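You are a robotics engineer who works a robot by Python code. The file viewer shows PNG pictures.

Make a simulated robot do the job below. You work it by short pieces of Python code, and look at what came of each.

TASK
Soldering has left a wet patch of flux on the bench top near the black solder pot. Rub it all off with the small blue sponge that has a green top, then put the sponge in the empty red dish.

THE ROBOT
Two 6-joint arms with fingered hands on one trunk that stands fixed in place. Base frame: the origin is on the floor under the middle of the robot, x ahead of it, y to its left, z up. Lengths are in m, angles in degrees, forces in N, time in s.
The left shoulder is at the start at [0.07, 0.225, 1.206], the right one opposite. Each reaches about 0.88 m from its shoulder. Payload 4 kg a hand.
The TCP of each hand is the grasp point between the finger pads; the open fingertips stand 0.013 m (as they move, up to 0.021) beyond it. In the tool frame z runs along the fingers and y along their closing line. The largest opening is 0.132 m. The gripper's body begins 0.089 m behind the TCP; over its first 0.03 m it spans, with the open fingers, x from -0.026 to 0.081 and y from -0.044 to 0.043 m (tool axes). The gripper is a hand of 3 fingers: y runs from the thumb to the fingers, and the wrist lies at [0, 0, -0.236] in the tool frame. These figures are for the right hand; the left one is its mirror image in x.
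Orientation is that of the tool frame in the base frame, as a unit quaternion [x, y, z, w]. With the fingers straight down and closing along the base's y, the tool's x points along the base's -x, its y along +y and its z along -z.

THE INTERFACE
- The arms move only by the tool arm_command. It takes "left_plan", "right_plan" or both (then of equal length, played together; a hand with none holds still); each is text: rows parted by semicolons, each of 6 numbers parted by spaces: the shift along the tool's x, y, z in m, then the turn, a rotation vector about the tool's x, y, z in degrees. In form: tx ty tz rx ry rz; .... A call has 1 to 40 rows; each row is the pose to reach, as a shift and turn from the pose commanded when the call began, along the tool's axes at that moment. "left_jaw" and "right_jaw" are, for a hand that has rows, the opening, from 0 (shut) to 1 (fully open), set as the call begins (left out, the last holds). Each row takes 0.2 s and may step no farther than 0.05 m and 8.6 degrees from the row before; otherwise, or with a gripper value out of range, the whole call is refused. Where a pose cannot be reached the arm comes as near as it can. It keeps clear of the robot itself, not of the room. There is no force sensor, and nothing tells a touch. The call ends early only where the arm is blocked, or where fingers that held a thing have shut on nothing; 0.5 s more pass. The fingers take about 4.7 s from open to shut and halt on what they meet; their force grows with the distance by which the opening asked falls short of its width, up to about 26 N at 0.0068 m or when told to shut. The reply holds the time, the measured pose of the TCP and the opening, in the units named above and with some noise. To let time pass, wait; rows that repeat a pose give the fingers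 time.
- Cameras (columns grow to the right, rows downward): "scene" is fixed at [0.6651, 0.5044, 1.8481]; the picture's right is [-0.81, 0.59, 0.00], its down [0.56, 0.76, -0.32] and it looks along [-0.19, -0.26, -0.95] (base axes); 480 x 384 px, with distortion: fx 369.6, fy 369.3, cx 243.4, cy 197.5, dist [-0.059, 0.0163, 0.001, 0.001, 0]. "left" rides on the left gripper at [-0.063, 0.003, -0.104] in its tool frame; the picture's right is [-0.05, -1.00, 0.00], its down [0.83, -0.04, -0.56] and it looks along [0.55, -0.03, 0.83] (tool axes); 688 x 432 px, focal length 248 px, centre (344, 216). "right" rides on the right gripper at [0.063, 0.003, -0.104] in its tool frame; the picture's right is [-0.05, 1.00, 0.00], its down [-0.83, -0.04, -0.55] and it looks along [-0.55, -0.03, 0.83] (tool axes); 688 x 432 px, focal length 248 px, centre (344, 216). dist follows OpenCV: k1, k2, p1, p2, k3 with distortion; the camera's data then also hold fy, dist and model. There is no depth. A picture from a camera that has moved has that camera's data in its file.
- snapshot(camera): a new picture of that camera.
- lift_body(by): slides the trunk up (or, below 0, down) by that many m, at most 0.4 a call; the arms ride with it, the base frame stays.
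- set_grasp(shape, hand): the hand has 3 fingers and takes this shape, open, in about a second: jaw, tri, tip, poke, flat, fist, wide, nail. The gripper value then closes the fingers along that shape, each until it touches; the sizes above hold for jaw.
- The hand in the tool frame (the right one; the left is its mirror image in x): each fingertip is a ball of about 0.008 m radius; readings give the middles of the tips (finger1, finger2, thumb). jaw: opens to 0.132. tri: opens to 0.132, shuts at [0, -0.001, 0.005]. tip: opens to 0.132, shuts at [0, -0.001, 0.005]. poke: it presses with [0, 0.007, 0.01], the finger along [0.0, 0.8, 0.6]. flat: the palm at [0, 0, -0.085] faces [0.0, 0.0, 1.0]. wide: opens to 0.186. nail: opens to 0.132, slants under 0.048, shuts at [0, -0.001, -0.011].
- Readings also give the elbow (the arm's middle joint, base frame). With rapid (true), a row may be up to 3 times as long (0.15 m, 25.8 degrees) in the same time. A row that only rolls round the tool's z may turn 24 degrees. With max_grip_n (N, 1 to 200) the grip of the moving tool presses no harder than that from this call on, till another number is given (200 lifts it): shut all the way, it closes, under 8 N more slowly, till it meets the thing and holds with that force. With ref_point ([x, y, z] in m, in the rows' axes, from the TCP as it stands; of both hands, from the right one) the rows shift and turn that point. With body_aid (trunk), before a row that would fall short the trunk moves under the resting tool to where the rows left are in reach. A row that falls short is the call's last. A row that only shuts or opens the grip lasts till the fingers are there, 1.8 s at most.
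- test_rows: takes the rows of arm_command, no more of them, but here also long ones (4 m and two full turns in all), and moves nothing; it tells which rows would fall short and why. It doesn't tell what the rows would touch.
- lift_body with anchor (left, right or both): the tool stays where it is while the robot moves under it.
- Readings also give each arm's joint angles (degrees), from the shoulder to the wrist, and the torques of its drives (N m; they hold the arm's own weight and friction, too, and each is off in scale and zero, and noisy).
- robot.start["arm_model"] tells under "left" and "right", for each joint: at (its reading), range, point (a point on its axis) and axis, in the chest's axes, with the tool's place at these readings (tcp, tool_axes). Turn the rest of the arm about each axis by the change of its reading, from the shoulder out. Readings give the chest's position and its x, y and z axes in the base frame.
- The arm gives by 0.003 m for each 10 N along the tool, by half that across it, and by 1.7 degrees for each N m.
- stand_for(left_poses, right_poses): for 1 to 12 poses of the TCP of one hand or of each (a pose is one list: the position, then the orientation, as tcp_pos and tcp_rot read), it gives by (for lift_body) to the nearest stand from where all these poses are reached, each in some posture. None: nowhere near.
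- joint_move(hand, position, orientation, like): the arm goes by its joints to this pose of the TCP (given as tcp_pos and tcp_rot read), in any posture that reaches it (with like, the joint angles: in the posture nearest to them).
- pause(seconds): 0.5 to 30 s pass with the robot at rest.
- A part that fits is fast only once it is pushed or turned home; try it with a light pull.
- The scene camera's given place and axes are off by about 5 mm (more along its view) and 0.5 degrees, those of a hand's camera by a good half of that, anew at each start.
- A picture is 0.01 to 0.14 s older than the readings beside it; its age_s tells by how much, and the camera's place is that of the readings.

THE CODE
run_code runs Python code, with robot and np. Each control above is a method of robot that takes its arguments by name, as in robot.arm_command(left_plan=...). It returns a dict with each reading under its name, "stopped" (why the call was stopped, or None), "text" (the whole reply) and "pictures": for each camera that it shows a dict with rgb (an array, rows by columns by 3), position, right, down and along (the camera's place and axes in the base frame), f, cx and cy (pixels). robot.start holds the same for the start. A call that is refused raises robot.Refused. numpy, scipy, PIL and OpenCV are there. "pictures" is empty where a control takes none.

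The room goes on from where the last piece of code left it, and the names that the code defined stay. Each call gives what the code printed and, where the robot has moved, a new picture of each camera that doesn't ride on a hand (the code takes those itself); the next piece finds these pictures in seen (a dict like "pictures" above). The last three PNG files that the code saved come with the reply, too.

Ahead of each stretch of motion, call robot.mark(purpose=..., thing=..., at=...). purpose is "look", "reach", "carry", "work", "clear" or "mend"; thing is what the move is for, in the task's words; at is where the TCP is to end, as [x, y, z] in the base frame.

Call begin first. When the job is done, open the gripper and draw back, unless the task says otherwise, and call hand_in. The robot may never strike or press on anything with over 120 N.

Request:
begin()

```text
The code runs in /workdir/runs/start0.
clock: 0.0
left_tcp_pos: [0.6589, 0.2243, 1.017]
left_tcp_rot: [-0.001, 1.0, 0.001, 0.0]
left_width: 0.1316
left_shape: jaw
left_fingertips: [[-0.0118, 0.0747, 0.0055], [0.0124, 0.0744, 0.0051], [-0.0003, -0.075, 0.0042]]
left_joint angles: [128.9, 0.0, 0.0, 66.5, -0.1, -61.3, 90.1]
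left_joint torques: [19.58, 1.23, -0.08, -6.12, 0.22, -0.01, 0.08]
left_elbow: [0.3377, 0.2262, 1.3852]
right_tcp_pos: [0.6596, -0.2253, 0.9383]
right_tcp_rot: [-0.001, 1.0, 0.0, -0.001]
right_width: 0.1318
right_shape: jaw
right_fingertips: [[0.0123, 0.0743, 0.0054], [-0.0117, 0.0733, 0.0049], [0.0004, -0.0752, 0.0043]]
right_joint angles: [121.4, 0.0, 0.0, 67.0, 0.0, -53.4, -90.0]
right_joint torques: [25.64, -1.64, 2.36, -3.77, -0.09, -0.13, 0.08]
right_elbow: [0.3616, -0.2271, 1.3476]
trunk travel left (down, up): [-0.739, 0.101]
chest position: [0.0225, -0.0002, 1.2051]
chest axes: [[0.9998, 0.0, -0.0193], [0.0, 1.0, 0.0], [0.0193, 0.0, 0.9998]]
at 0 s; pictures: scene
```

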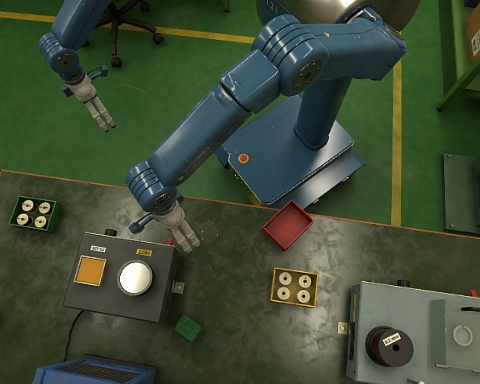

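```python
from PIL import Image
import cv2
print(robot.start.keys())
print(robot.start['arm_model'])
S=robot.snapshot(camera='scene'); 
p=S['pictures']['scene']
print({k:v for k,v in p.items() if k!='rgb'})
Image.fromarray(p['rgb']).resize((1440,1152),Image.LANCZOS).save('s.png')
L=robot.snapshot(camera='left')['pictures']['left']
R=robot.snapshot(camera='right')['pictures']['right']
print({k:v for k,v in L.items() if k!='rgb'})
Image.fromarray(L['rgb']).resize((1376,864),Image.LANCZOS).save('l.png')
Image.fromarray(R['rgb']).resize((1376,864),Image.LANCZOS).save('r.png')
```

```text
dict_keys(['stopped', 'text', 'clock', 'left_tcp_pos', 'left_tcp_rot', 'left_width', 'left_shape', 'left_fingertips', 'left_joint angles', 'left_joint torques', 'left_elbow', 'right_tcp_pos', 'right_tcp_rot', 'right_width', 'right_shape', 'right_fingertips', 'right_joint angles', 'right_joint torques', 'right_elbow', 'trunk travel left (down, up)', 'chest position', 'chest axes', 'pictures', 'arm_model'])
{'left': {'at': [128.94, -0.01, 0.0, 66.52, -0.08, -61.31, 90.11], 'range': [[-66.0, 170.0], [-23.0, 147.0], [0.0, 0.0], [2.0, 144.0], [-164.0, 164.0], [-115.0, 115.0], [-172.0, 172.0]], 'point': [[0.0467, 0.155, 0.0013], [0.0467, 0.225, 0.0013], [0.1207, 0.225, 0.0636], [0.3129, 0.2249, 0.1859], [0.4172, 0.2249, 0.1675], [0.6104, 0.2249, 0.0713], [0.6125, 0.225, 0.0163]], 'axis': [[0.0, -1.0, 0.0], [-0.6434, 0.0, 0.7655], [0.0, 0.0, 0.0], [0.0001, 1.0, 0.0001], [-0.8952, 0.0001, 0.4457], [-0.0008, -1.0, -0.0014], [-0.0387, -0.0014, 0.9993]], 'slides': [False, False, False, False, False, False, False], 'tcp': [0.6196, 0.2252, -0.1649], 'tool_axes': [[-0.9993, -0.0011, -0.0387], [-0.0011, 1.0, 0.0013], [0.0387, 0.0014, -0.9993]]}, 'right': {'at': [121.36, 0.0, 0.0, 66.98, 0.0, -53.4, -90.0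], 'range': [[-66.0, 170.0], [-23.0, 147.0], [0.0, 0.0], [2.0, 144.0], [-164.0, 164.0], [-115.0, 115.0], [-172.0, 172.0]], 'point': [[0.0467, -0.155, 0.0013], [0.0467, -0.225, 0.0013], [0.1283, -0.225, 0.0533], [0.3349, -0.225, 0.1492], [0.4356, -0.225, 0.1164], [0.6135, -0.225, -0.0059], [0.6155, -0.225, -0.0608]], 'axis': [[0.0, -1.0, 0.0], [0.5369, 0.0, -0.8436], [0.0, 0.0, 0.0], [0.0, 1.0, 0.0], [0.8241, 0.0, -0.5665], [0.0, -1.0, 0.0], [0.0366, 0.0, -0.9993]], 'slides': [False, False, False, False, False, False, False], 'tcp': [0.6221, -0.225, -0.2421], 'tool_axes': [[-0.9993, 0.0, -0.0366], [0.0, 1.0, 0.0], [0.0366, 0.0, -0.9993]]}}
{'position': array([0.6651, 0.5044, 1.8481]), 'right': array([-0.8057,  0.5924,  0.    ]), 'down': array([ 0.5603,  0.7621, -0.3245]), 'along': array([-0.1922, -0.2614, -0.9459]), 'f': 369.6, 'cx': 243.4, 'cy': 197.5, 'fy': 369.3, 'dist': array([-0.059 ,  0.0163,  0.001 ,  0.001 ,  0.    ]), 'model': 'radial', 'age_s': 0.021}
{'position': array([0.7226, 0.2291, 1.1198]), 'right': array([ 5.340e-02, -9.986e-01, -2.000e-04]), 'down': array([-0.8307, -0.0445,  0.5549]), 'along': array([-0.5541, -0.0295, -0.8319]), 'f': 247.7, 'cx': 344.0, 'cy': 216.0, 'age_s': 0.016}
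at 0 s; pictures: s.png, l.png, r.png
```

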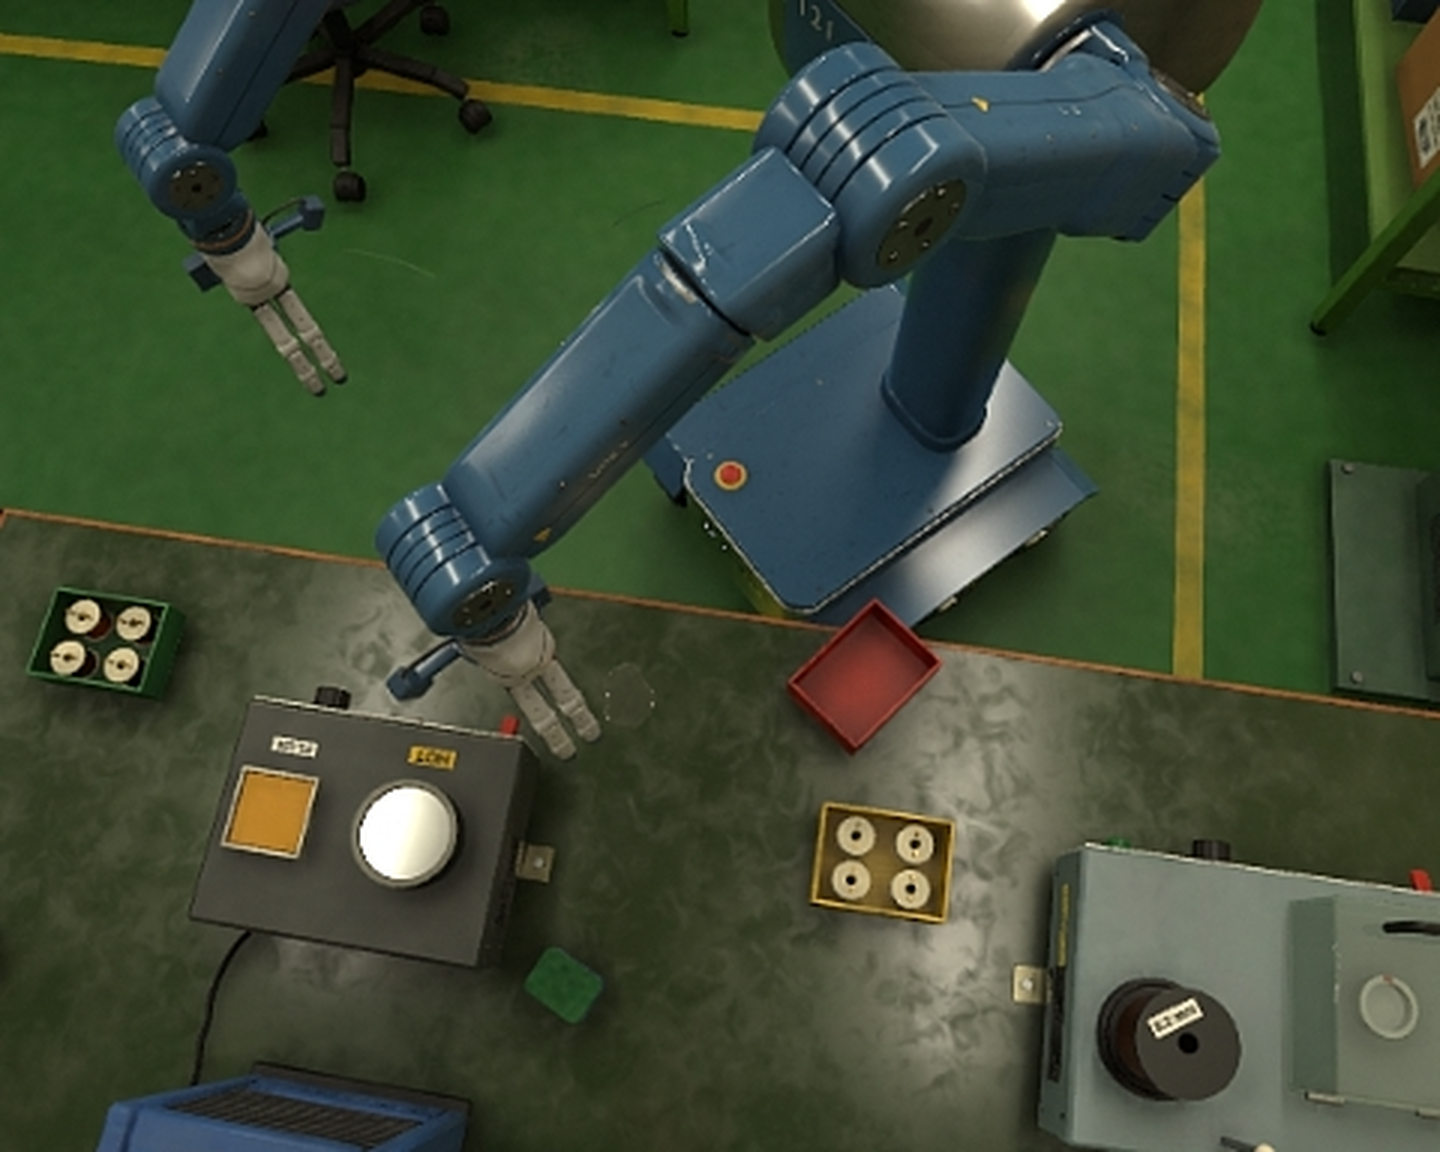

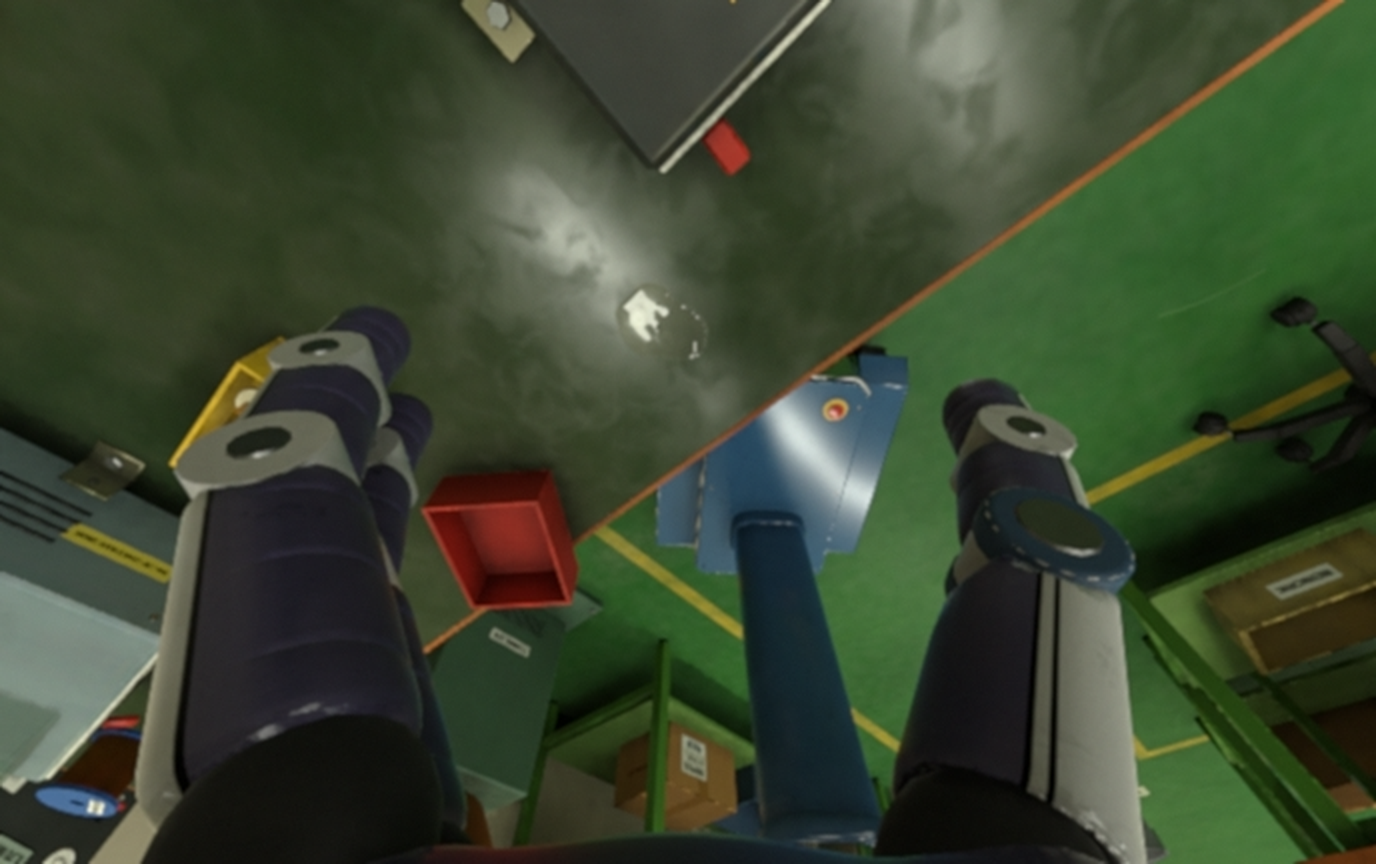

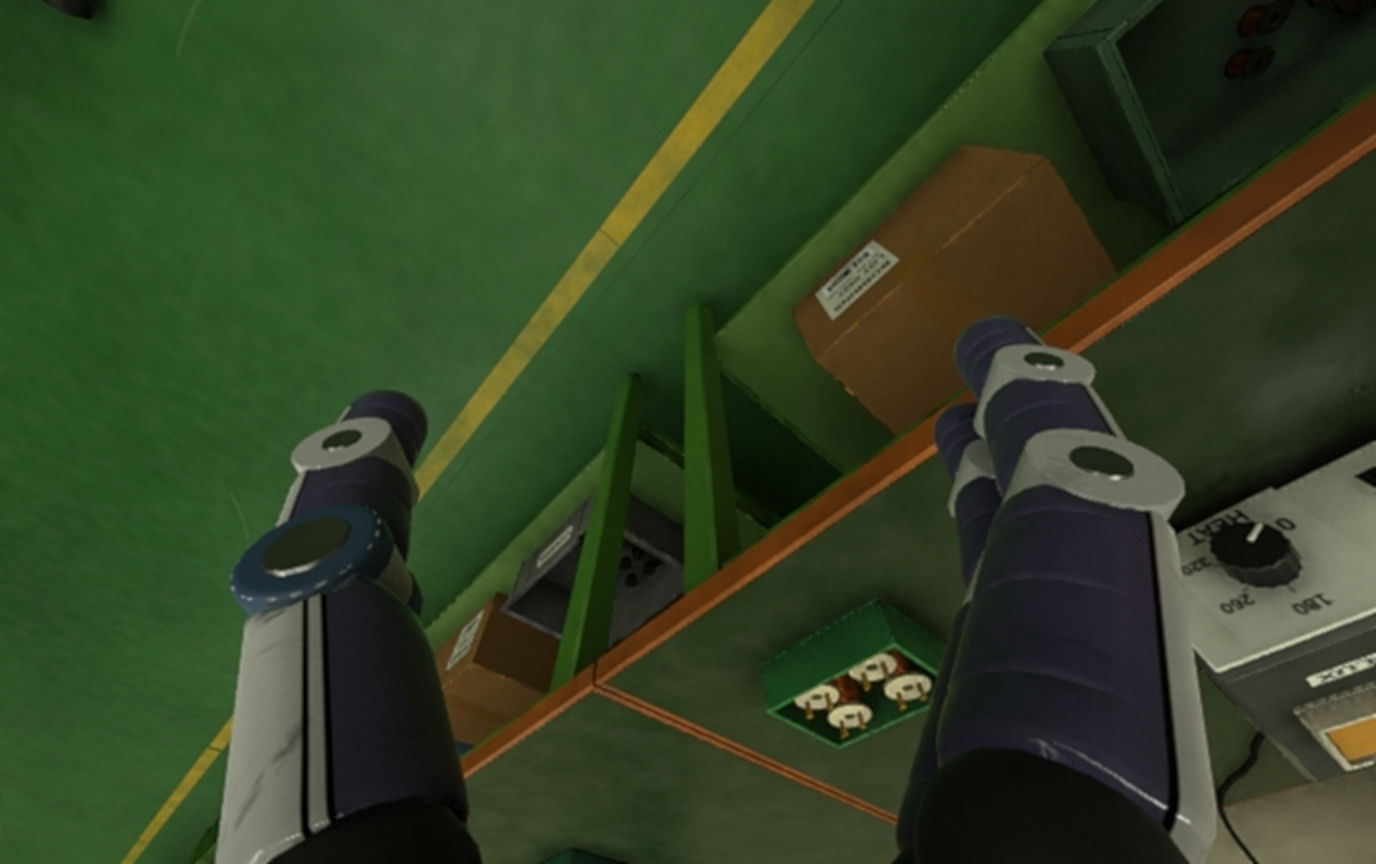

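```python
from scipy.spatial.transform import Rotation as Rot
def ray(p,u,v):
    if 'dist' in p and p['dist'] is not None:
        K=np.array([[p['f'],0,p['cx']],[0,p.get('fy',p['f']),p['cy']],[0,0,1]])
        x,y=cv2.undistortPoints(np.array([[[u,v]]],float),K,np.array(p['dist'],float))[0,0]
    else:
        x,y=(u-p['cx'])/p['f'],(v-p['cy'])/p['f']
    d=np.array(p['along'])+x*np.array(p['right'])+y*np.array(p['down'])
    return np.array(p['position']),d/np.linalg.norm(d)
def onz(p,u,v,z):
    o,d=ray(p,u,v); return o+d*(z-o[2])/d[2]
def proj(p,X):
    X=np.atleast_2d(X)-p['position']
    c=np.stack([X@p['right'],X@p['down'],X@p['along']],1)
    K=np.array([[p['f'],0,p['cx']],[0,p.get('fy',p['f']),p['cy']],[0,0,1]])
    return cv2.projectPoints(c,np.zeros(3),np.zeros(3),K,np.array(p.get('dist',np.zeros(5)),float))[0][:,0]
def tri(rs):
    A=np.zeros((3,3));b=np.zeros(3)
    for o,d in rs:
        M=np.eye(3)-np.outer(d,d);A+=M;b+=M@o
    X=np.linalg.solve(A,b)
    return X,[np.linalg.norm(np.cross(X-o,d)) for o,d in rs]
def crop(p,u0,v0,u1,v1,k,name,gain=1.0):
    a=p['rgb'] if isinstance(p,dict) else p
    a=np.clip(a[v0:v1,u0:u1].astype(float)*gain,0,255).astype(np.uint8)
    Image.fromarray(a).resize(((u1-u0)*k,(v1-v0)*k),Image.BICUBIC).save(name)
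def avg(cam,n=6):
    ps=[robot.snapshot(camera=cam)['pictures'][cam] for _ in range(n)]
    q=dict(ps[-1]); q['rgb']=np.mean([x['rgb'].astype(float) for x in ps],0).round().astype(np.uint8)
    q['position']=np.mean([x['position'] for x in ps],0)
    for k in ('right','down','along'): q[k]=np.mean([x[k] for x in ps],0)
    return q
S0=avg('scene',8);L0=avg('left',8)
crop(S0,150,190,330,350,8,'s.png',1.4)
crop(L0,200,0,420,320,5,'l.png',1.2)
```

```text
at 0 s; pictures: s.png, l.png
```

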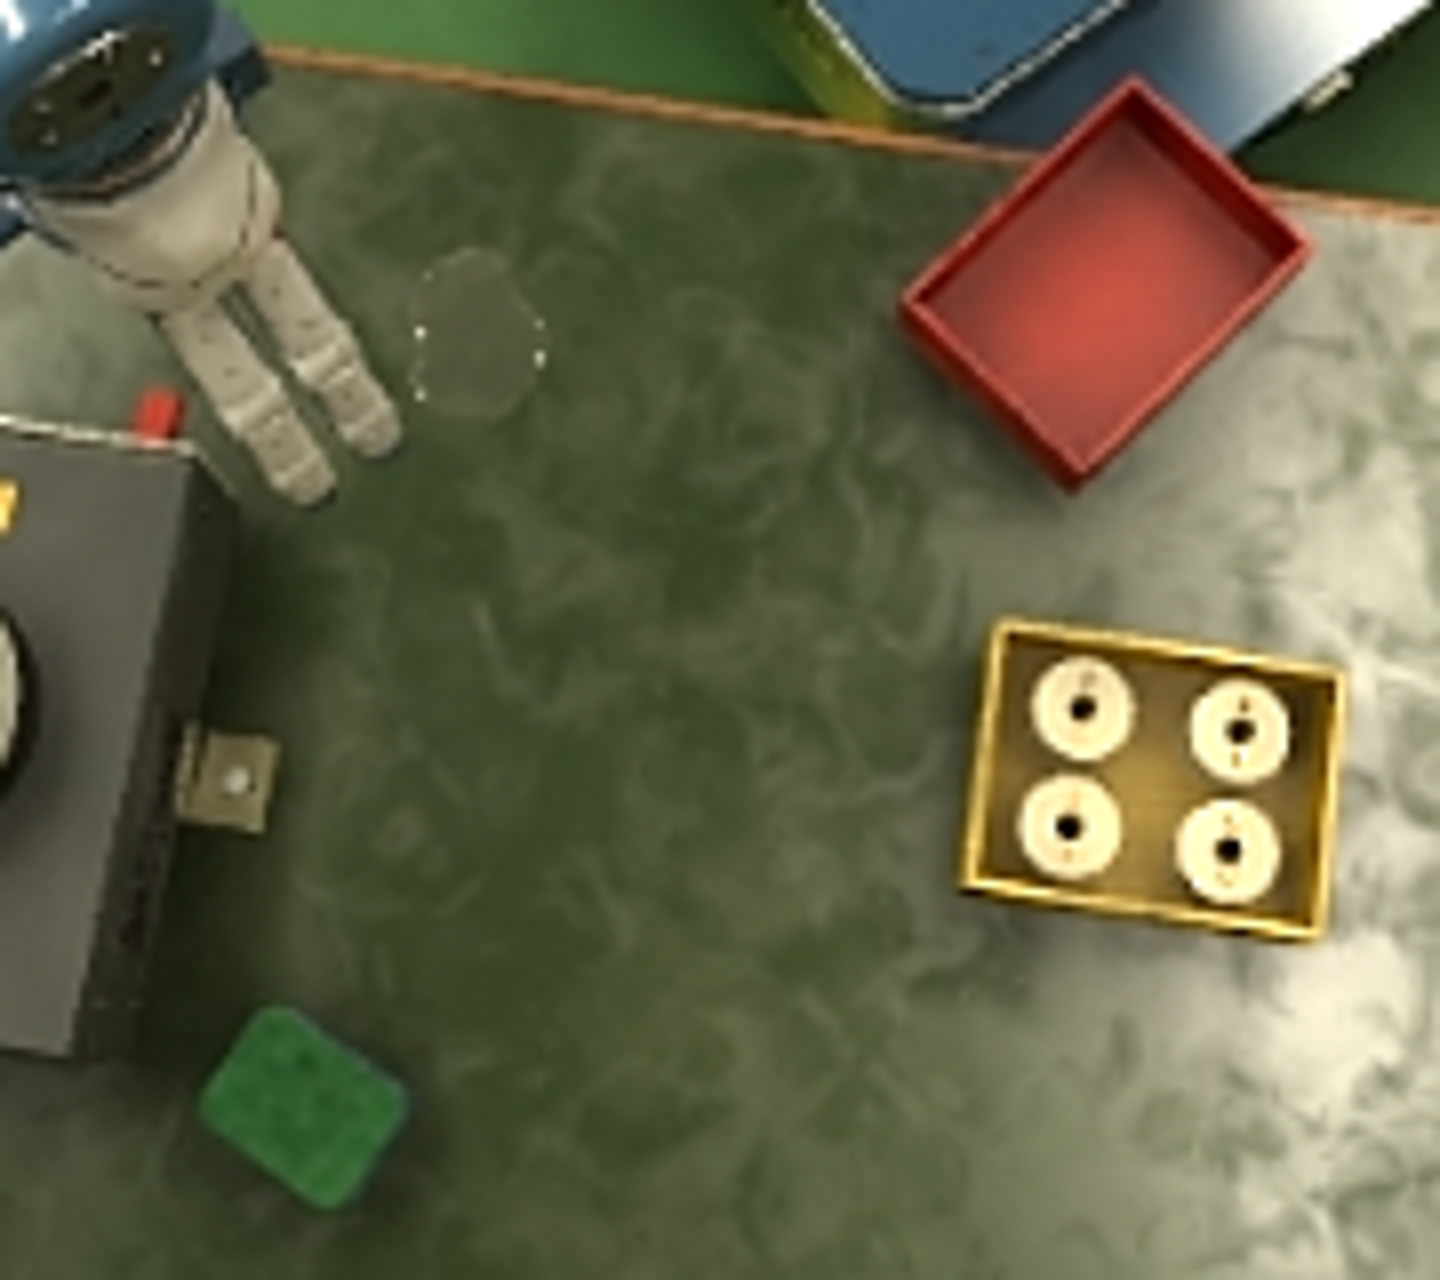

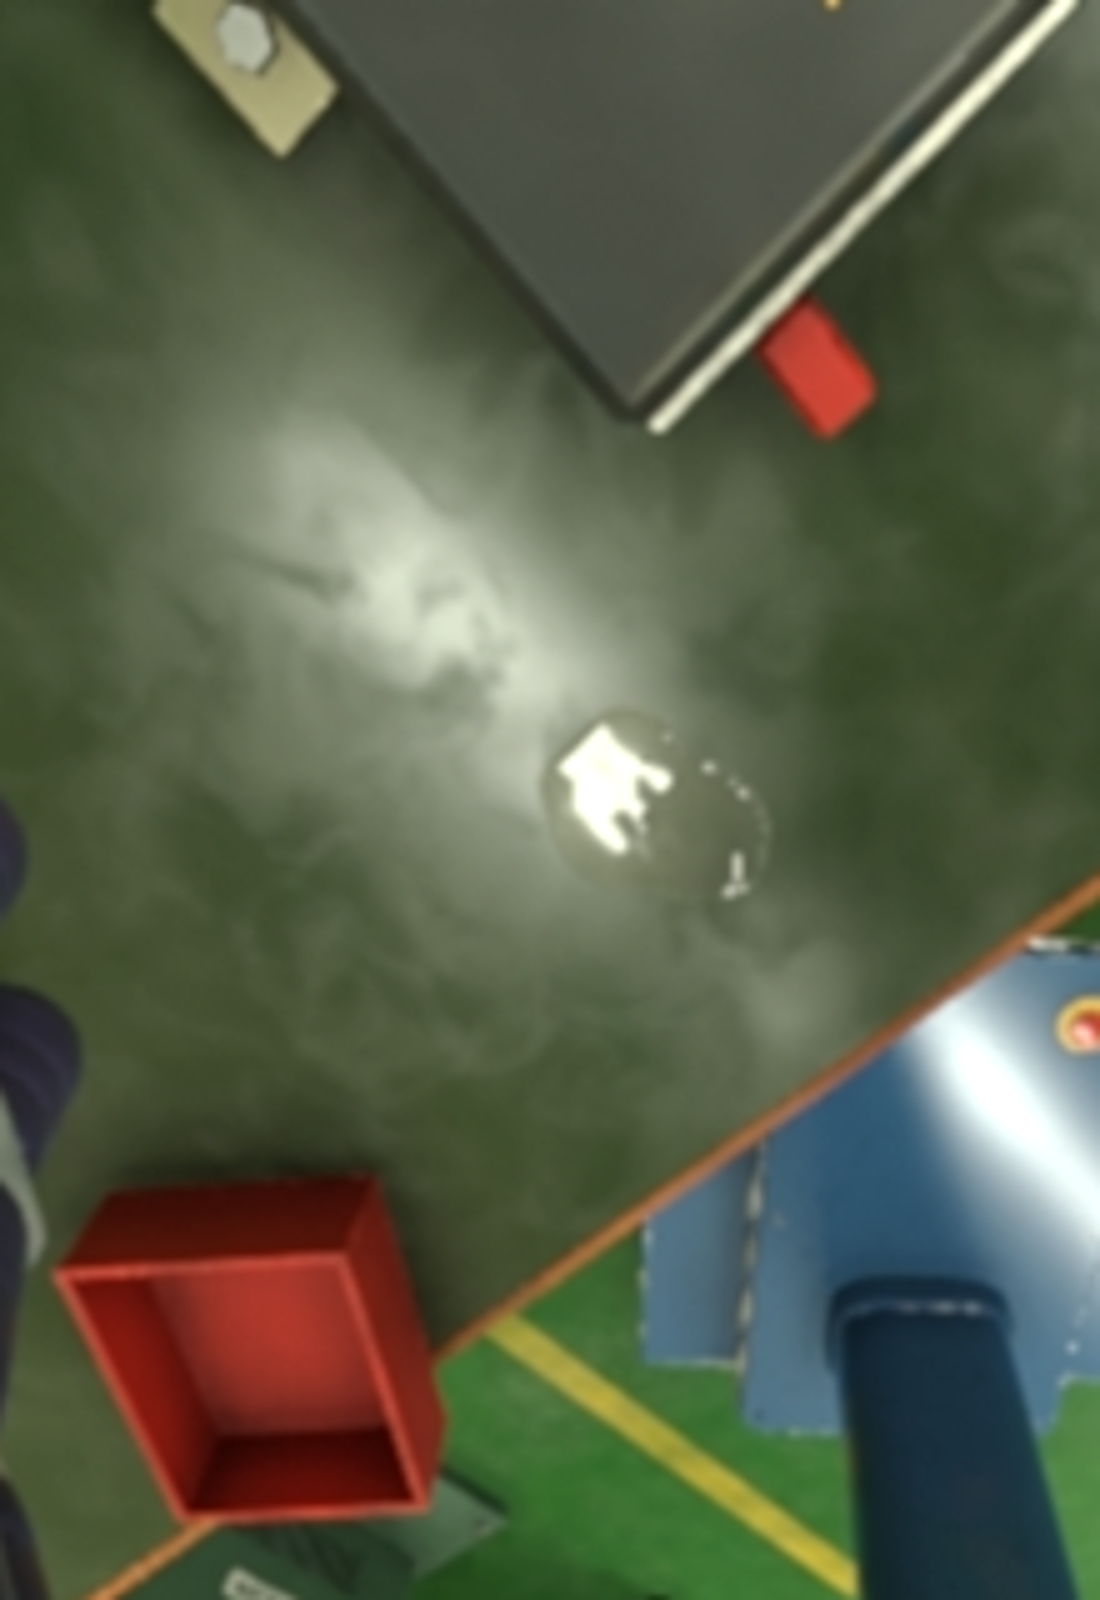

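```python
s=lambda x,y:(150+x/8-.5,190+y/8-.5)
l=lambda x,y:(200+x/5-.25,y/5-.25)
pairs={'bolt':((237,780),(245,38)),'plate corner':((278,738),(282,157)),'plate c2':((264,832),(155,12)),
'patch':((478,335),(655,808)),'dishA':((905,303),(343,1258)),'dishB':((1078,482),(60,1272)),'dishC':((1308,245),(185,1517)),'dishD':((1132,80),(425,1508)),
'potcorner':((193,450),(655,428)),'redsw':((163,395),(853,415))}
for k,(a,b) in pairs.items():
    X,e=tri([ray(S0,*s(*a)),ray(L0,*l(*b))]);print(k,X.round(4),np.round(e,4))
```

```text
bolt [0.7519 0.3226 0.8099] [0.0006 0.0006]
plate corner [0.7332 0.3187 0.8075] [0.0011 0.0011]
plate c2 [0.7551 0.3416 0.803 ] [0.001 0.001]
patch [0.5945 0.2396 0.795 ] [0.0013 0.0013]
dishA [0.4693 0.3289 0.8423] [0.0009 0.0009]
dishB [0.4594 0.4145 0.8423] [0.0011 0.0011]
dishC [0.3428 0.3977 0.8421] [0.0006 0.0006]
dishD [0.3546 0.3127 0.8435] [0.0001 0.0001]
potcorner [0.6981 0.2388 0.8889] [0.0001 0.0001]
redsw [0.6974 0.2012 0.8357] [0.0003 0.0003]
at 0 s; pictures: none, as the robot has not moved
```

```python
for z in (0.82,0.83):
    c=np.array([onz(S0,*s(*a),z) for a in [(277,993),(417,1098),(331,1222),(190,1110)]])
    print(z,c.round(4),c.mean(0).round(4))
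    for i in range(4):
        d=c[(i+1)%4]-c[i];print(np.linalg.norm(d).round(4),np.degrees(np.arctan2(d[1],d[0])).round(1))
for z in (0.795,0.80):
    print('patch S',np.array([onz(S0,*s(*a),z) for a in [(475,248),(515,275),(542,325),(540,365),(510,410),(470,422),(420,398),(412,330),(428,272)]]).round(3))
    print('patch L',np.array([onz(L0,*l(*a),z) for a in [(615,708),(670,730),(745,790),(770,835),(740,895),(680,905),(600,885),(545,820),(555,750)]]).round(3))
print('pot top',[onz(S0,*s(*a),.889).round(3) for a in [(193,450),(72,1055)]], 'pot bot',[onz(S0,*s(*a),.80).round(3) for a in [(240,505),(135,1050)]])
print('dish bottom',[onz(L0,*l(*a),.80).round(3) for a in [(375,1178),(108,1195)]])
print('edge',[onz(S0,*s(*a),.80).round(3) for a in [(300,62),(880,143),(1400,215)]],[onz(L0,*l(*a),.80).round(3) for a in [(1095,880),(450,1345)]])
print('fume',[onz(S0,u/3,v/3,z).round(3) for u,v,z in [(470,1100,.8),(470,1100,.95),(465,1120,.95),(465,1120,1.0)]])
crop(S0,165,305,215,350,20,'s.png',1.8)
```

```text
0.82 [[0.7782 0.3907 0.82  ]
 [0.7593 0.4459 0.82  ]
 [0.804  0.4613 0.82  ]
 [0.8223 0.4048 0.82  ]] [0.7909 0.4257 0.82  ]
0.0583 108.9
0.0473 19.0
0.0593 -72.1
0.0463 -162.2
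0.83 [[0.7771 0.3918 0.83  ]
 [0.7584 0.4465 0.83  ]
 [0.8027 0.4617 0.83  ]
 [0.8207 0.4058 0.83  ]] [0.7897 0.4264 0.83  ]
0.0577 108.9
0.0468 19.0
0.0587 -72.1
0.0458 -162.2
patch S [[0.576 0.211 0.795]
 [0.57  0.228 0.795]
 [0.573 0.249 0.795]
 [0.582 0.261 0.795]
 [0.6   0.268 0.795]
 [0.614 0.264 0.795]
 [0.624 0.245 0.795]
 [0.612 0.223 0.795]
 [0.595 0.208 0.795]]
patch L [[0.622 0.252 0.795]
 [0.617 0.237 0.795]
 [0.602 0.216 0.795]
 [0.589 0.208 0.795]
 [0.571 0.216 0.795]
 [0.567 0.233 0.795]
 [0.572 0.256 0.795]
 [0.59  0.271 0.795]
 [0.61  0.268 0.795]]
patch S [[0.576 0.212 0.8  ]
 [0.57  0.229 0.8  ]
 [0.573 0.251 0.8  ]
 [0.582 0.262 0.8  ]
 [0.6   0.27  0.8  ]
 [0.615 0.265 0.8  ]
 [0.624 0.247 0.8  ]
 [0.612 0.224 0.8  ]
 [0.595 0.21  0.8  ]]
patch L [[0.624 0.251 0.8  ]
 [0.619 0.237 0.8  ]
 [0.604 0.216 0.8  ]
 [0.591 0.209 0.8  ]
 [0.573 0.216 0.8  ]
 [0.569 0.233 0.8  ]
 [0.574 0.255 0.8  ]
 [0.592 0.27  0.8  ]
 [0.612 0.267 0.8  ]]
pot top [array([0.698, 0.239, 0.889]), array([0.833, 0.376, 0.889])] pot bot [array([0.698, 0.241, 0.8  ]), array([0.83 , 0.376, 0.8  ])]
dish bottom [array([0.465, 0.329, 0.8  ]), array([0.454, 0.418, 0.8  ])]
edge [array([0.588, 0.114, 0.8  ]), array([0.432, 0.268, 0.8  ]), array([0.294, 0.404, 0.8  ])] [array([0.583, 0.117, 0.8  ]), array([0.39, 0.31, 0.8 ])]
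fume [array([0.914, 0.458, 0.8  ]), array([0.878, 0.465, 0.95 ]), array([0.889, 0.474, 0.95 ]), array([0.876, 0.476, 1.   ])]
at 0 s; pictures: s.png
```

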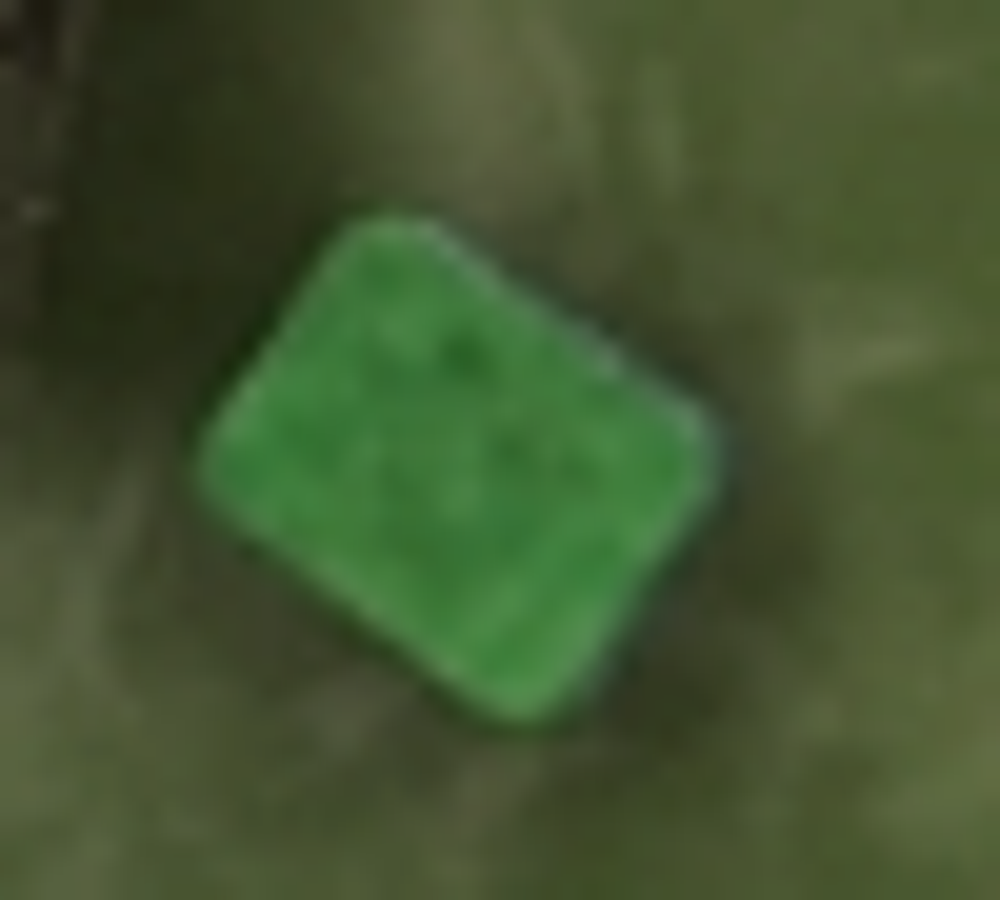

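```python
from scipy.optimize import least_squares
AM=robot.start['arm_model']['left']
def Rtool(yaw,tilt):
    R0=np.array([[-1,0,0],[0,1,0],[0,0,-1.]])
    return (Rot.from_euler('z',yaw,degrees=True)*Rot.from_euler('y',-tilt,degrees=True)).as_matrix()@R0
CA=np.array(robot.start['chest axes']).T; CP=np.array(robot.start['chest position'])
def fk(q,dz=0):
    Rm=np.eye(3);t=np.zeros(3);pts=[]
    for i in range(7):
        ax=np.array(AM['axis'][i]);pt=np.array(AM['point'][i])
        pts.append(CA@(Rm@pt+t)+CP+[0,0,dz])
        if np.linalg.norm(ax)<.5: continue
        r=Rot.from_rotvec(ax/np.linalg.norm(ax)*np.radians(q[i]-AM['at'][i])).as_matrix()
        t=Rm@(pt-r@pt)+t;Rm=Rm@r
    return CA@(Rm@np.array(AM['tcp'])+t)+CP+[0,0,dz],CA@Rm@np.array(AM['tool_axes']).T,pts
def ik(P,Rm,dz=0,q0=None):
    q0=np.array(AM['at'] if q0 is None else q0,float)
    def f(q):
        p_,r_,_=fk(q,dz);return np.r_[(p_-P)*100,Rot.from_matrix(r_@Rm.T).as_rotvec()*20,q[2]]
    r=least_squares(f,q0);return r.x,np.linalg.norm(r.fun)
print(fk(AM['at'])[:2])
for tilt in (28,30,32,35,40):
    Rm=Rtool(18.5,tilt);P=np.array([.79,.426,.82])
    try: sf=robot.stand_for(left_poses=[list(P)+list(Rot.from_matrix(Rm).as_quat())])['text']
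    except Exception as e: sf=str(e)
    print(tilt,sf)
    for dz in (0,-.1,-.15):
        q,e=ik(P,Rm,dz);print('  ',dz,q.round(0),round(e,2))
for dz in (0,-.12):
  for nm,P,yaw in [('wipe',[.595,.24,.82],18),('wipe',[.595,.24,.82],-30),('dish',[.4065,.3635,.825],98),('dish',[.4065,.3635,.825],-82),('dish',[.4065,.3635,.89],-82)]:
    q,e=ik(np.array(P),Rtool(yaw,31),dz);print(nm,yaw,dz,q.round(0),round(e,2),fk(q,dz)[2][3].round(2))
```

```text
(array([0.63879351, 0.225     , 1.0282747 ]), array([[-0.99984705, -0.00107469,  0.01940577],
       [-0.0011    ,  1.        ,  0.0014    ],
       [-0.01940577,  0.00132097, -0.99984705]]))
28 by: None
   0 [ 79.  15.  -0.  11.   1. -38.  94.] 1.44
   -0.1 [ 91.  15.  -0.  16.  -2. -47.  95.] 0.0
   -0.15 [100.  15.   0.  25.  -5. -47.  95.] 0.0
30 by: None
   0 [ 78.  15.  -0.  11.   1. -36.  95.] 1.01
   -0.1 [ 97.  15.  -0.  28.  -5. -39.  96.] 0.0
   -0.15 [104.  16.   0.  33.  -7. -41.  97.] 0.0
32 by: None
   0 [ 78.  14.   0.  11.   0. -35.  95.] 0.58
   -0.1 [100.  16.  -0.  34.  -7. -33.  97.] 0.0
   -0.15 [106.  16.   0.  38.  -9. -36.  98.] 0.0
35 by: None
   0 [ 80.  14.  -0.  15.  -1. -30.  96.] 0.0
   -0.1 [102.  16.   0.  41. -10. -26. 100.] 0.0
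   -0.15 [109.  16.  -0.  45. -13. -29. 101.] 0.0
40 by: -0.2
   0 [ 87.  15.  -0.  33.  -8. -15. 101.] 0.0
   -0.1 [105.  16.   0.  50. -19. -16. 108.] 0.0
   -0.15 [112.  17.  -0.  53. -21. -19. 108.] 0.0
wipe 18 0 [117.  -4.  -0. 102.  33.  17.  78.] 0.0 [0.37 0.2  1.32]
wipe -30 0 [116.  14.   0.  98. -69.  16. 117.] 0.0 [0.36 0.3  1.32]
dish 98 0 [120.   5.   0. 114. 102.  34.  81.] 0.0 [0.36 0.25 1.34]
dish -82 0 [ 132.   65.   -0.  102.  153.   36. -197.] 0.0 [0.19 0.52 1.27]
dish -82 0 [ 161.   90.    0.  107.  116.   61. -167.] 0.19 [0.1  0.55 1.2 ]
wipe 18 -0.12 [136.  -5.  -0. 110.  67.   8.  44.] 0.0 [0.31 0.19 1.3 ]
wipe -30 -0.12 [135.  17.  -0. 106.  62. -10. -14.] 0.0 [0.31 0.32 1.28]
dish 98 -0.12 [141.   6.   0. 123. -63. -41. 241.] 0.0 [0.29 0.26 1.32]
dish -82 -0.12 [ 170.   90.    0.  107.  117.   71. -163.] 1.1 [0.1  0.55 1.08]
dish -82 -0.12 [182.  90.   0. 108. -61. -81.  23.] 1.39 [0.1  0.55 1.09]
at 0 s; pictures: scene
```

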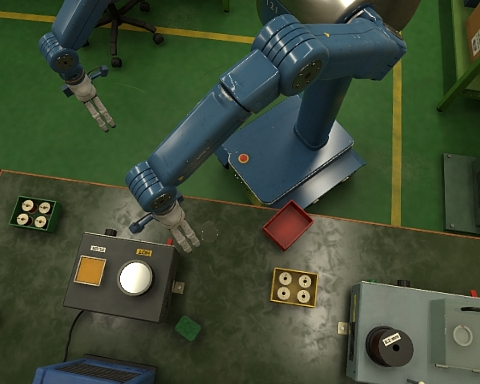

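```python
print(proj(S0,np.array([[0.6707,0.299,1.0115],[0.6465,0.2987,1.012]])),s(305,478),s(372,430))
print(proj(S0,np.array([[0.634,0.26,1.2646],[0.659,0.26,1.253]]))*3)
st=robot.snapshot(camera='left');print(st['text'])
cur={'P':np.array(robot.start['left_tcp_pos']),'R':Rot.from_quat(robot.start['left_tcp_rot']).as_matrix()}
def rowsof(poses):
    out=[]
    for P,Rm in poses:
        t=cur['R'].T@(np.array(P)-cur['P']);r=Rot.from_matrix(cur['R'].T@Rm).as_rotvec(degrees=True)
        out.append(' '.join('%.5f'%v for v in np.r_[t,r]))
    return '; '.join(out)
for tilt in (30,33,36,40,45):
    Rm=Rtool(18.5,tilt)
    print(tilt,robot.test_rows(left_plan=rowsof([([.79,.426,1.0],Rm),([.79,.426,.95],Rm),([.79,.426,.9],Rm),([.79,.426,.82],Rm)]))['text'])
```

```text
[[188.28792487 249.05746178]
 [196.92819409 242.76538495]] (187.625, 249.25) (196.0, 243.25)
[[517.30590336 567.06380354]
 [484.11016099 598.59492712]]
taken
30 left hand would fall short: row 4 (row 4: the arm is stretched; short by 0.041 m and 0.0 degrees; the last pose is in reach with the trunk moved by -0.05 m; with body_aid the robot looks for a place from which the rows are in reach)
left fingertips at the last pose, as now bent (base frame): [[0.779, 0.501, 0.822], [0.759, 0.494, 0.81], [0.816, 0.356, 0.817]]
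33 left hand would fall short: row 4 (row 4: the arm is stretched; short by 0.008 m and 0.0 degrees; the last pose is in reach with the trunk moved by -0.05 m; with body_aid the robot looks for a place from which the rows are in reach)
left fingertips at the last pose, as now bent (base frame): [[0.779, 0.501, 0.823], [0.76, 0.495, 0.81], [0.816, 0.356, 0.817]]
36 every row is in reach
left fingertips at the last pose, as now bent (base frame): [[0.779, 0.501, 0.824], [0.76, 0.495, 0.809], [0.816, 0.356, 0.818]]
40 every row is in reach
left fingertips at the last pose, as now bent (base frame): [[0.779, 0.501, 0.824], [0.761, 0.495, 0.809], [0.816, 0.356, 0.818]]
45 every row is in reach
left fingertips at the last pose, as now bent (base frame): [[0.778, 0.501, 0.826], [0.762, 0.495, 0.808], [0.817, 0.356, 0.818]]
at 0 s; pictures: scene
```

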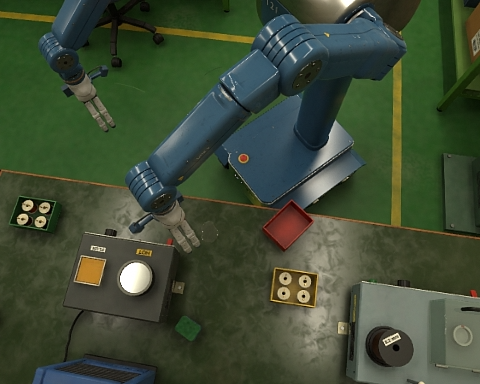

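```python
for tilt in (24,26,28):
    Rm=Rtool(18.5,tilt)
    print(tilt,robot.test_rows(left_plan=rowsof([([.775,.42,1.14],Rm),([.78,.423,1.02],Rm),([.79,.426,.95],Rm),([.796,.428,.95],Rm)]))['text'].split('\n')[0])
dz=-.12
q=None
for nm,P,yaw in [('grasp',[.79,.426,.82],18.5),('lift',[.77,.42,.9],18.5)]:
    q,e=ik(np.array(P),Rtool(yaw,28),dz,q);print(nm,yaw,dz,q.round(0),round(e,2),fk(q,dz)[2][3].round(2))
qa=q
for nm,P,yaw in [('wipe',[.595,.24,.82],18),('wipe',[.595,.24,.82],45),('wipe',[.595,.24,.82],60),('wipe',[.595,.24,.82],98),('pre',[.595,.26,.88],60),('dish',[.4065,.3635,.825],98),('dish',[.4065,.3635,.89],98)]:
    q,e=ik(np.array(P),Rtool(yaw,28),dz,[130,0,0,105,90,30,60]);print(nm,yaw,dz,q.round(0),round(e,2),fk(q,dz)[2][3].round(2))
    if nm=='pre': qb=q
for a in np.linspace(0,1,11):
    p_,r_,_=fk(qa+(qb-qa)*a,dz);print(p_.round(3),r_[:,2].round(2),r_[:,1].round(2))
```

```text
24 left hand would fall short: row 1, 2, 3, 4 (row 1: the arm is stretched; short by 0.023 m and 3.0 degrees; no clear posture reaches the last pose from here; it does with the tool turned by [9.0, -28.0, 0.0] degrees about the base axes; with body_aid the robot looks for a place from which the rows are in reach)
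26 left hand would fall short: row 4 (row 4: the arm is stretched; short by 0.008 m and 0.0 degrees; no clear posture reaches the last pose from here; it does with the tool turned by [9.0, -28.0, 0.0] degrees about the base axes; with body_aid the robot looks for a place from which the rows are in reach)
28 every row is in reach
grasp 18.5 -0.12 [ 96.  15.  -0.  21.  -4. -46.  95.] 0.0 [0.38 0.31 1.09]
lift 18.5 -0.12 [114.  16.   0.  43. -11. -43.  98.] 0.0 [0.36 0.31 1.19]
wipe 18 -0.12 [136.  -4.   0. 108. 102.   7.   8.] 0.0 [0.31 0.2  1.3 ]
wipe 45 -0.12 [133. -12.  -0. 101. 136.  21.   5.] 0.0 [0.32 0.16 1.28]
wipe 60 -0.12 [131. -14.  -0.  94. 145.  31.  11.] 0.0 [0.33 0.15 1.27]
wipe 98 -0.12 [120. -12.  -0.  72. 156.  59.  33.] 0.0 [0.36 0.16 1.22]
pre 60 -0.12 [138. -11.   0.  96. 148.  35.   3.] 0.0 [0.3  0.16 1.3 ]
dish 98 -0.12 [143.  10.   0. 123. 116.  40.  60.] 0.0 [0.29 0.28 1.32]
dish 98 -0.12 [154.  10.   0. 124. 125.  47.  49.] 0.0 [0.24 0.28 1.36]
[0.77 0.42 0.9 ] [ 0.45  0.15 -0.88] [-0.32  0.95 -0.  ]
[0.795 0.35  0.913] [ 0.56 -0.02 -0.83] [-0.22  0.96 -0.17]
[0.814 0.295 0.932] [ 0.66 -0.12 -0.74] [-0.16  0.94 -0.3 ]
[0.826 0.259 0.952] [ 0.74 -0.16 -0.66] [-0.15  0.91 -0.39]
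[0.83  0.24  0.967] [ 0.8  -0.13 -0.59] [-0.18  0.88 -0.44]
[0.824 0.235 0.971] [ 0.83 -0.04 -0.56] [-0.27  0.85 -0.46]
[0.806 0.241 0.965] [ 0.81  0.07 -0.58] [-0.39  0.81 -0.44]
[0.774 0.251 0.949] [ 0.75  0.2  -0.64] [-0.53  0.76 -0.39]
[0.727 0.261 0.926] [ 0.62  0.31 -0.72] [-0.67  0.68 -0.29]
[0.666 0.265 0.902] [ 0.45  0.38 -0.81] [-0.79  0.59 -0.16]
[0.595 0.26  0.88 ] [ 0.23  0.41 -0.88] [-0.87  0.5  -0.  ]
at 0 s; pictures: scene
```

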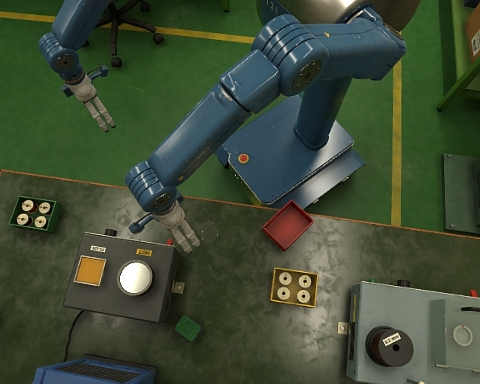

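```python
from scipy.spatial.transform import Slerp
def ease(n):
    t=np.arange(1,n+1)/n; return 0.5-0.5*np.cos(np.pi*t)
def line(P1,R1,n,P0=None,R0=None):
    P0=cur['P'] if P0 is None else np.array(P0);R0=cur['R'] if R0 is None else R0
    sl=Slerp([0,1],Rot.from_matrix([R0,R1]))
    return [(P0+(np.array(P1)-P0)*a,sl(min(a,1)).as_matrix()) for a in ease(n)]
def show(r):
    print('stopped',r['stopped'],'t',r['clock'])
    for k in ('left_tcp_pos','left_tcp_rot','left_width','left_fingertips','left_joint angles','left_joint torques','chest position'): print(' ',k,r.get(k))
    print('  cmd',cur['P'].round(4),'rot err',Rot.from_matrix(Rot.from_quat(r['left_tcp_rot']).as_matrix()@cur['R'].T).as_rotvec(degrees=True).round(2))
def go(poses,**kw):
    r=robot.arm_command(left_plan=rowsof(poses),**kw)
    cur['P'],cur['R']=np.array(poses[-1][0],float),poses[-1][1]
    show(r);return r
TILT=29
Rg=Rtool(18.5,TILT)
pl=line([.705,.398,1.02],Rg,9)
print(robot.test_rows(left_plan=rowsof(pl))['text'])
robot.mark(purpose='reach',thing='small blue sponge with a green top',at=[.79,.426,.822])
r=go(pl,left_jaw=0.64)
L1=avg('left',4)
r=robot.lift_body(by=-0.12);cur['P']=cur['P']+[0,0,-.12];show(r);print(r['text'])
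L2=avg('left',6)
Image.fromarray(L1['rgb']).resize((1376,864),Image.LANCZOS).save('l1.png')
Image.fromarray(L2['rgb']).resize((1376,864),Image.LANCZOS).save('l2.png')
```

```text
every row is in reach
left fingertips at the last pose, as now bent (base frame): [[0.693, 0.473, 1.022], [0.673, 0.467, 1.01], [0.73, 0.328, 1.017]]
stopped None t 2.8
  left_tcp_pos [0.7026, 0.3986, 1.0189]
  left_tcp_rot [-0.154, 0.956, 0.035, 0.246]
  left_width 0.0839
  left_fingertips [[-0.0128, 0.0497, 0.005], [0.0123, 0.0496, 0.0052], [0.0002, -0.0505, 0.0046]]
  left_joint angles [136.3, 20.7, 0.0, 82.3, -34.4, -25.4, 117.7]
  left_joint torques [17.59, -3.52, -1.44, -4.98, 0.01, 0.25, -0.04]
  chest position [0.0227, -0.0002, 1.2051]
  cmd [0.705 0.398 1.02 ] rot err [-0.55  0.05 -0.33]
stopped None t 4.9
  left_tcp_pos [0.7034, 0.4006, 0.901]
  left_tcp_rot [-0.156, 0.956, 0.037, 0.246]
  left_width 0.0839
  left_fingertips [[-0.0128, 0.0497, 0.005], [0.0123, 0.0496, 0.0052], [0.0002, -0.0505, 0.0046]]
  left_joint angles [135.9, 20.5, 0.0, 81.4, -33.5, -25.7, 117.0]
  left_joint torques [17.22, -3.81, -0.71, -5.06, 0.01, 0.39, 0.01]
  chest position [0.0205, -0.0003, 1.0862]
  cmd [0.705 0.398 0.9  ] rot err [-0.39  0.08 -0.05]
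clock: 4.9
left_tcp_pos: [0.7034, 0.4006, 0.901]
left_tcp_rot: [-0.156, 0.956, 0.037, 0.246]
left_width: 0.0839
left_shape: jaw
left_fingertips: [[-0.0128, 0.0497, 0.005], [0.0123, 0.0496, 0.0052], [0.0002, -0.0505, 0.0046]]
left_joint angles: [135.9, 20.5, 0.0, 81.4, -33.5, -25.7, 117.0]
left_joint torques: [17.22, -3.81, -0.71, -5.06, 0.01, 0.39, 0.01]
left_elbow: [0.3009, 0.3385, 1.2831]
right_tcp_pos: [0.6596, -0.2239, 0.8204]
right_tcp_rot: [-0.001, 1.0, 0.0, -0.002]
right_width: 0.1318
right_shape: jaw
right_fingertips: [[0.0123, 0.0743, 0.0054], [-0.0117, 0.0733, 0.0049], [0.0004, -0.0752, 0.0043]]
right_joint angles: [120.9, 0.0, 0.0, 66.0, 0.0, -54.0, -90.0]
right_joint torques: [24.96, -2.12, 2.41, -3.83, -0.12, -0.09, 0.07]
right_elbow: [0.3613, -0.2268, 1.2261]
trunk travel left (down, up): [-0.619, 0.221]
chest position: [0.0205, -0.0003, 1.0862]
chest axes: [[0.9998, 0.0, -0.0187], [0.0, 1.0, 0.0001], [0.0187, -0.0001, 0.9998]]
at 5 s; pictures: scene, l1.png, l2.png
```

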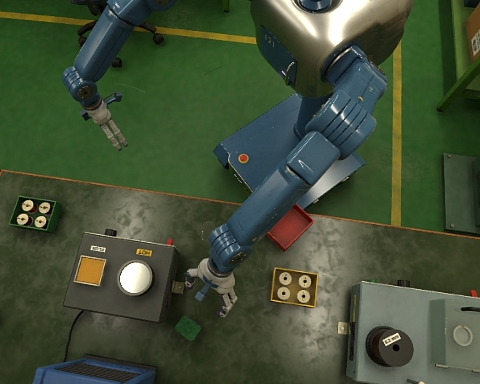

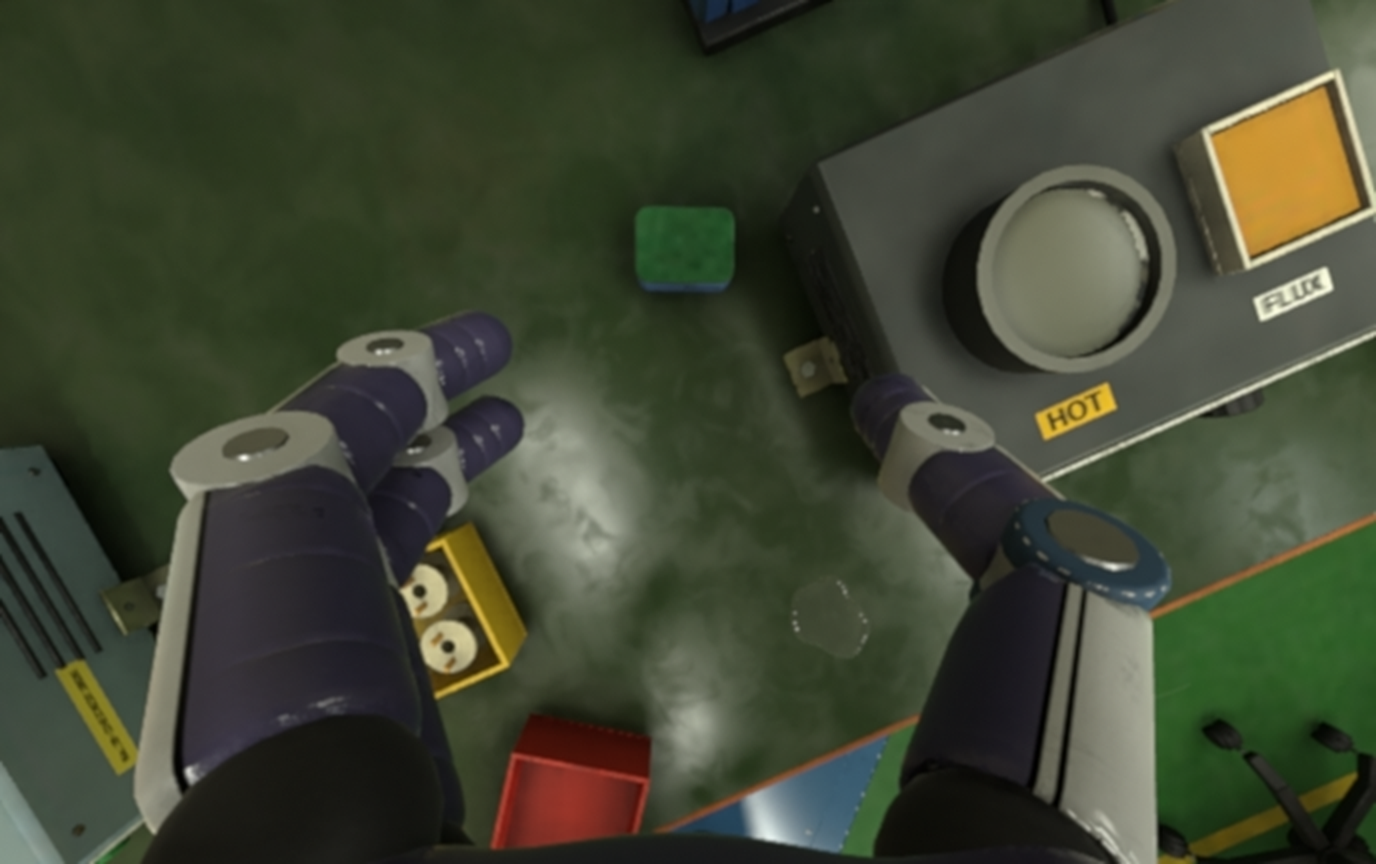

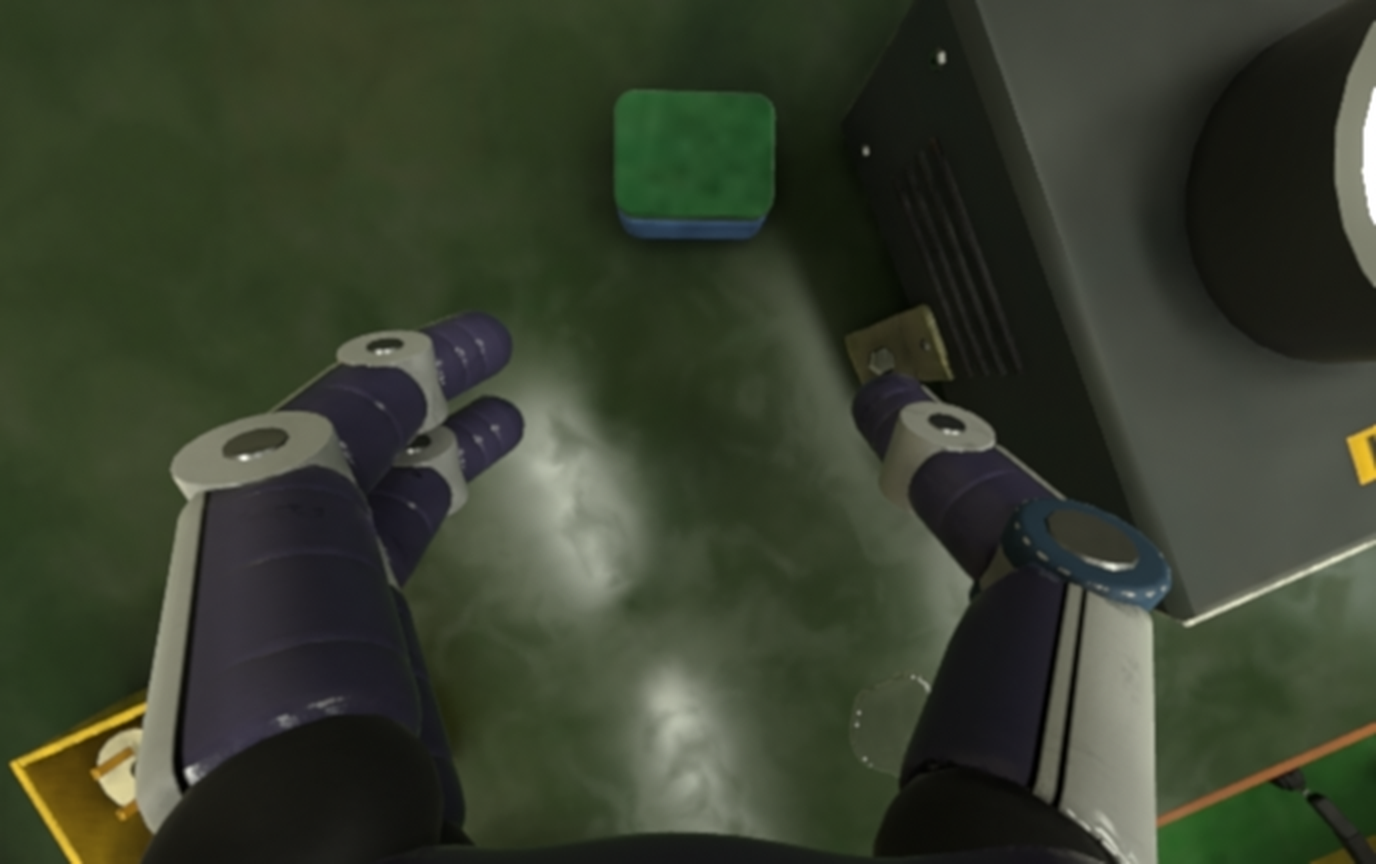

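```python
crop(L1,300,80,440,210,9,'l1.png',1.7)
crop(L2,290,30,490,210,7,'l2.png',1.7)
S2=avg('scene',6)
crop(S2,165,215,285,350,9,'s.png',1.5)
```

```text
at 5 s; pictures: l1.png, l2.png, s.png
```

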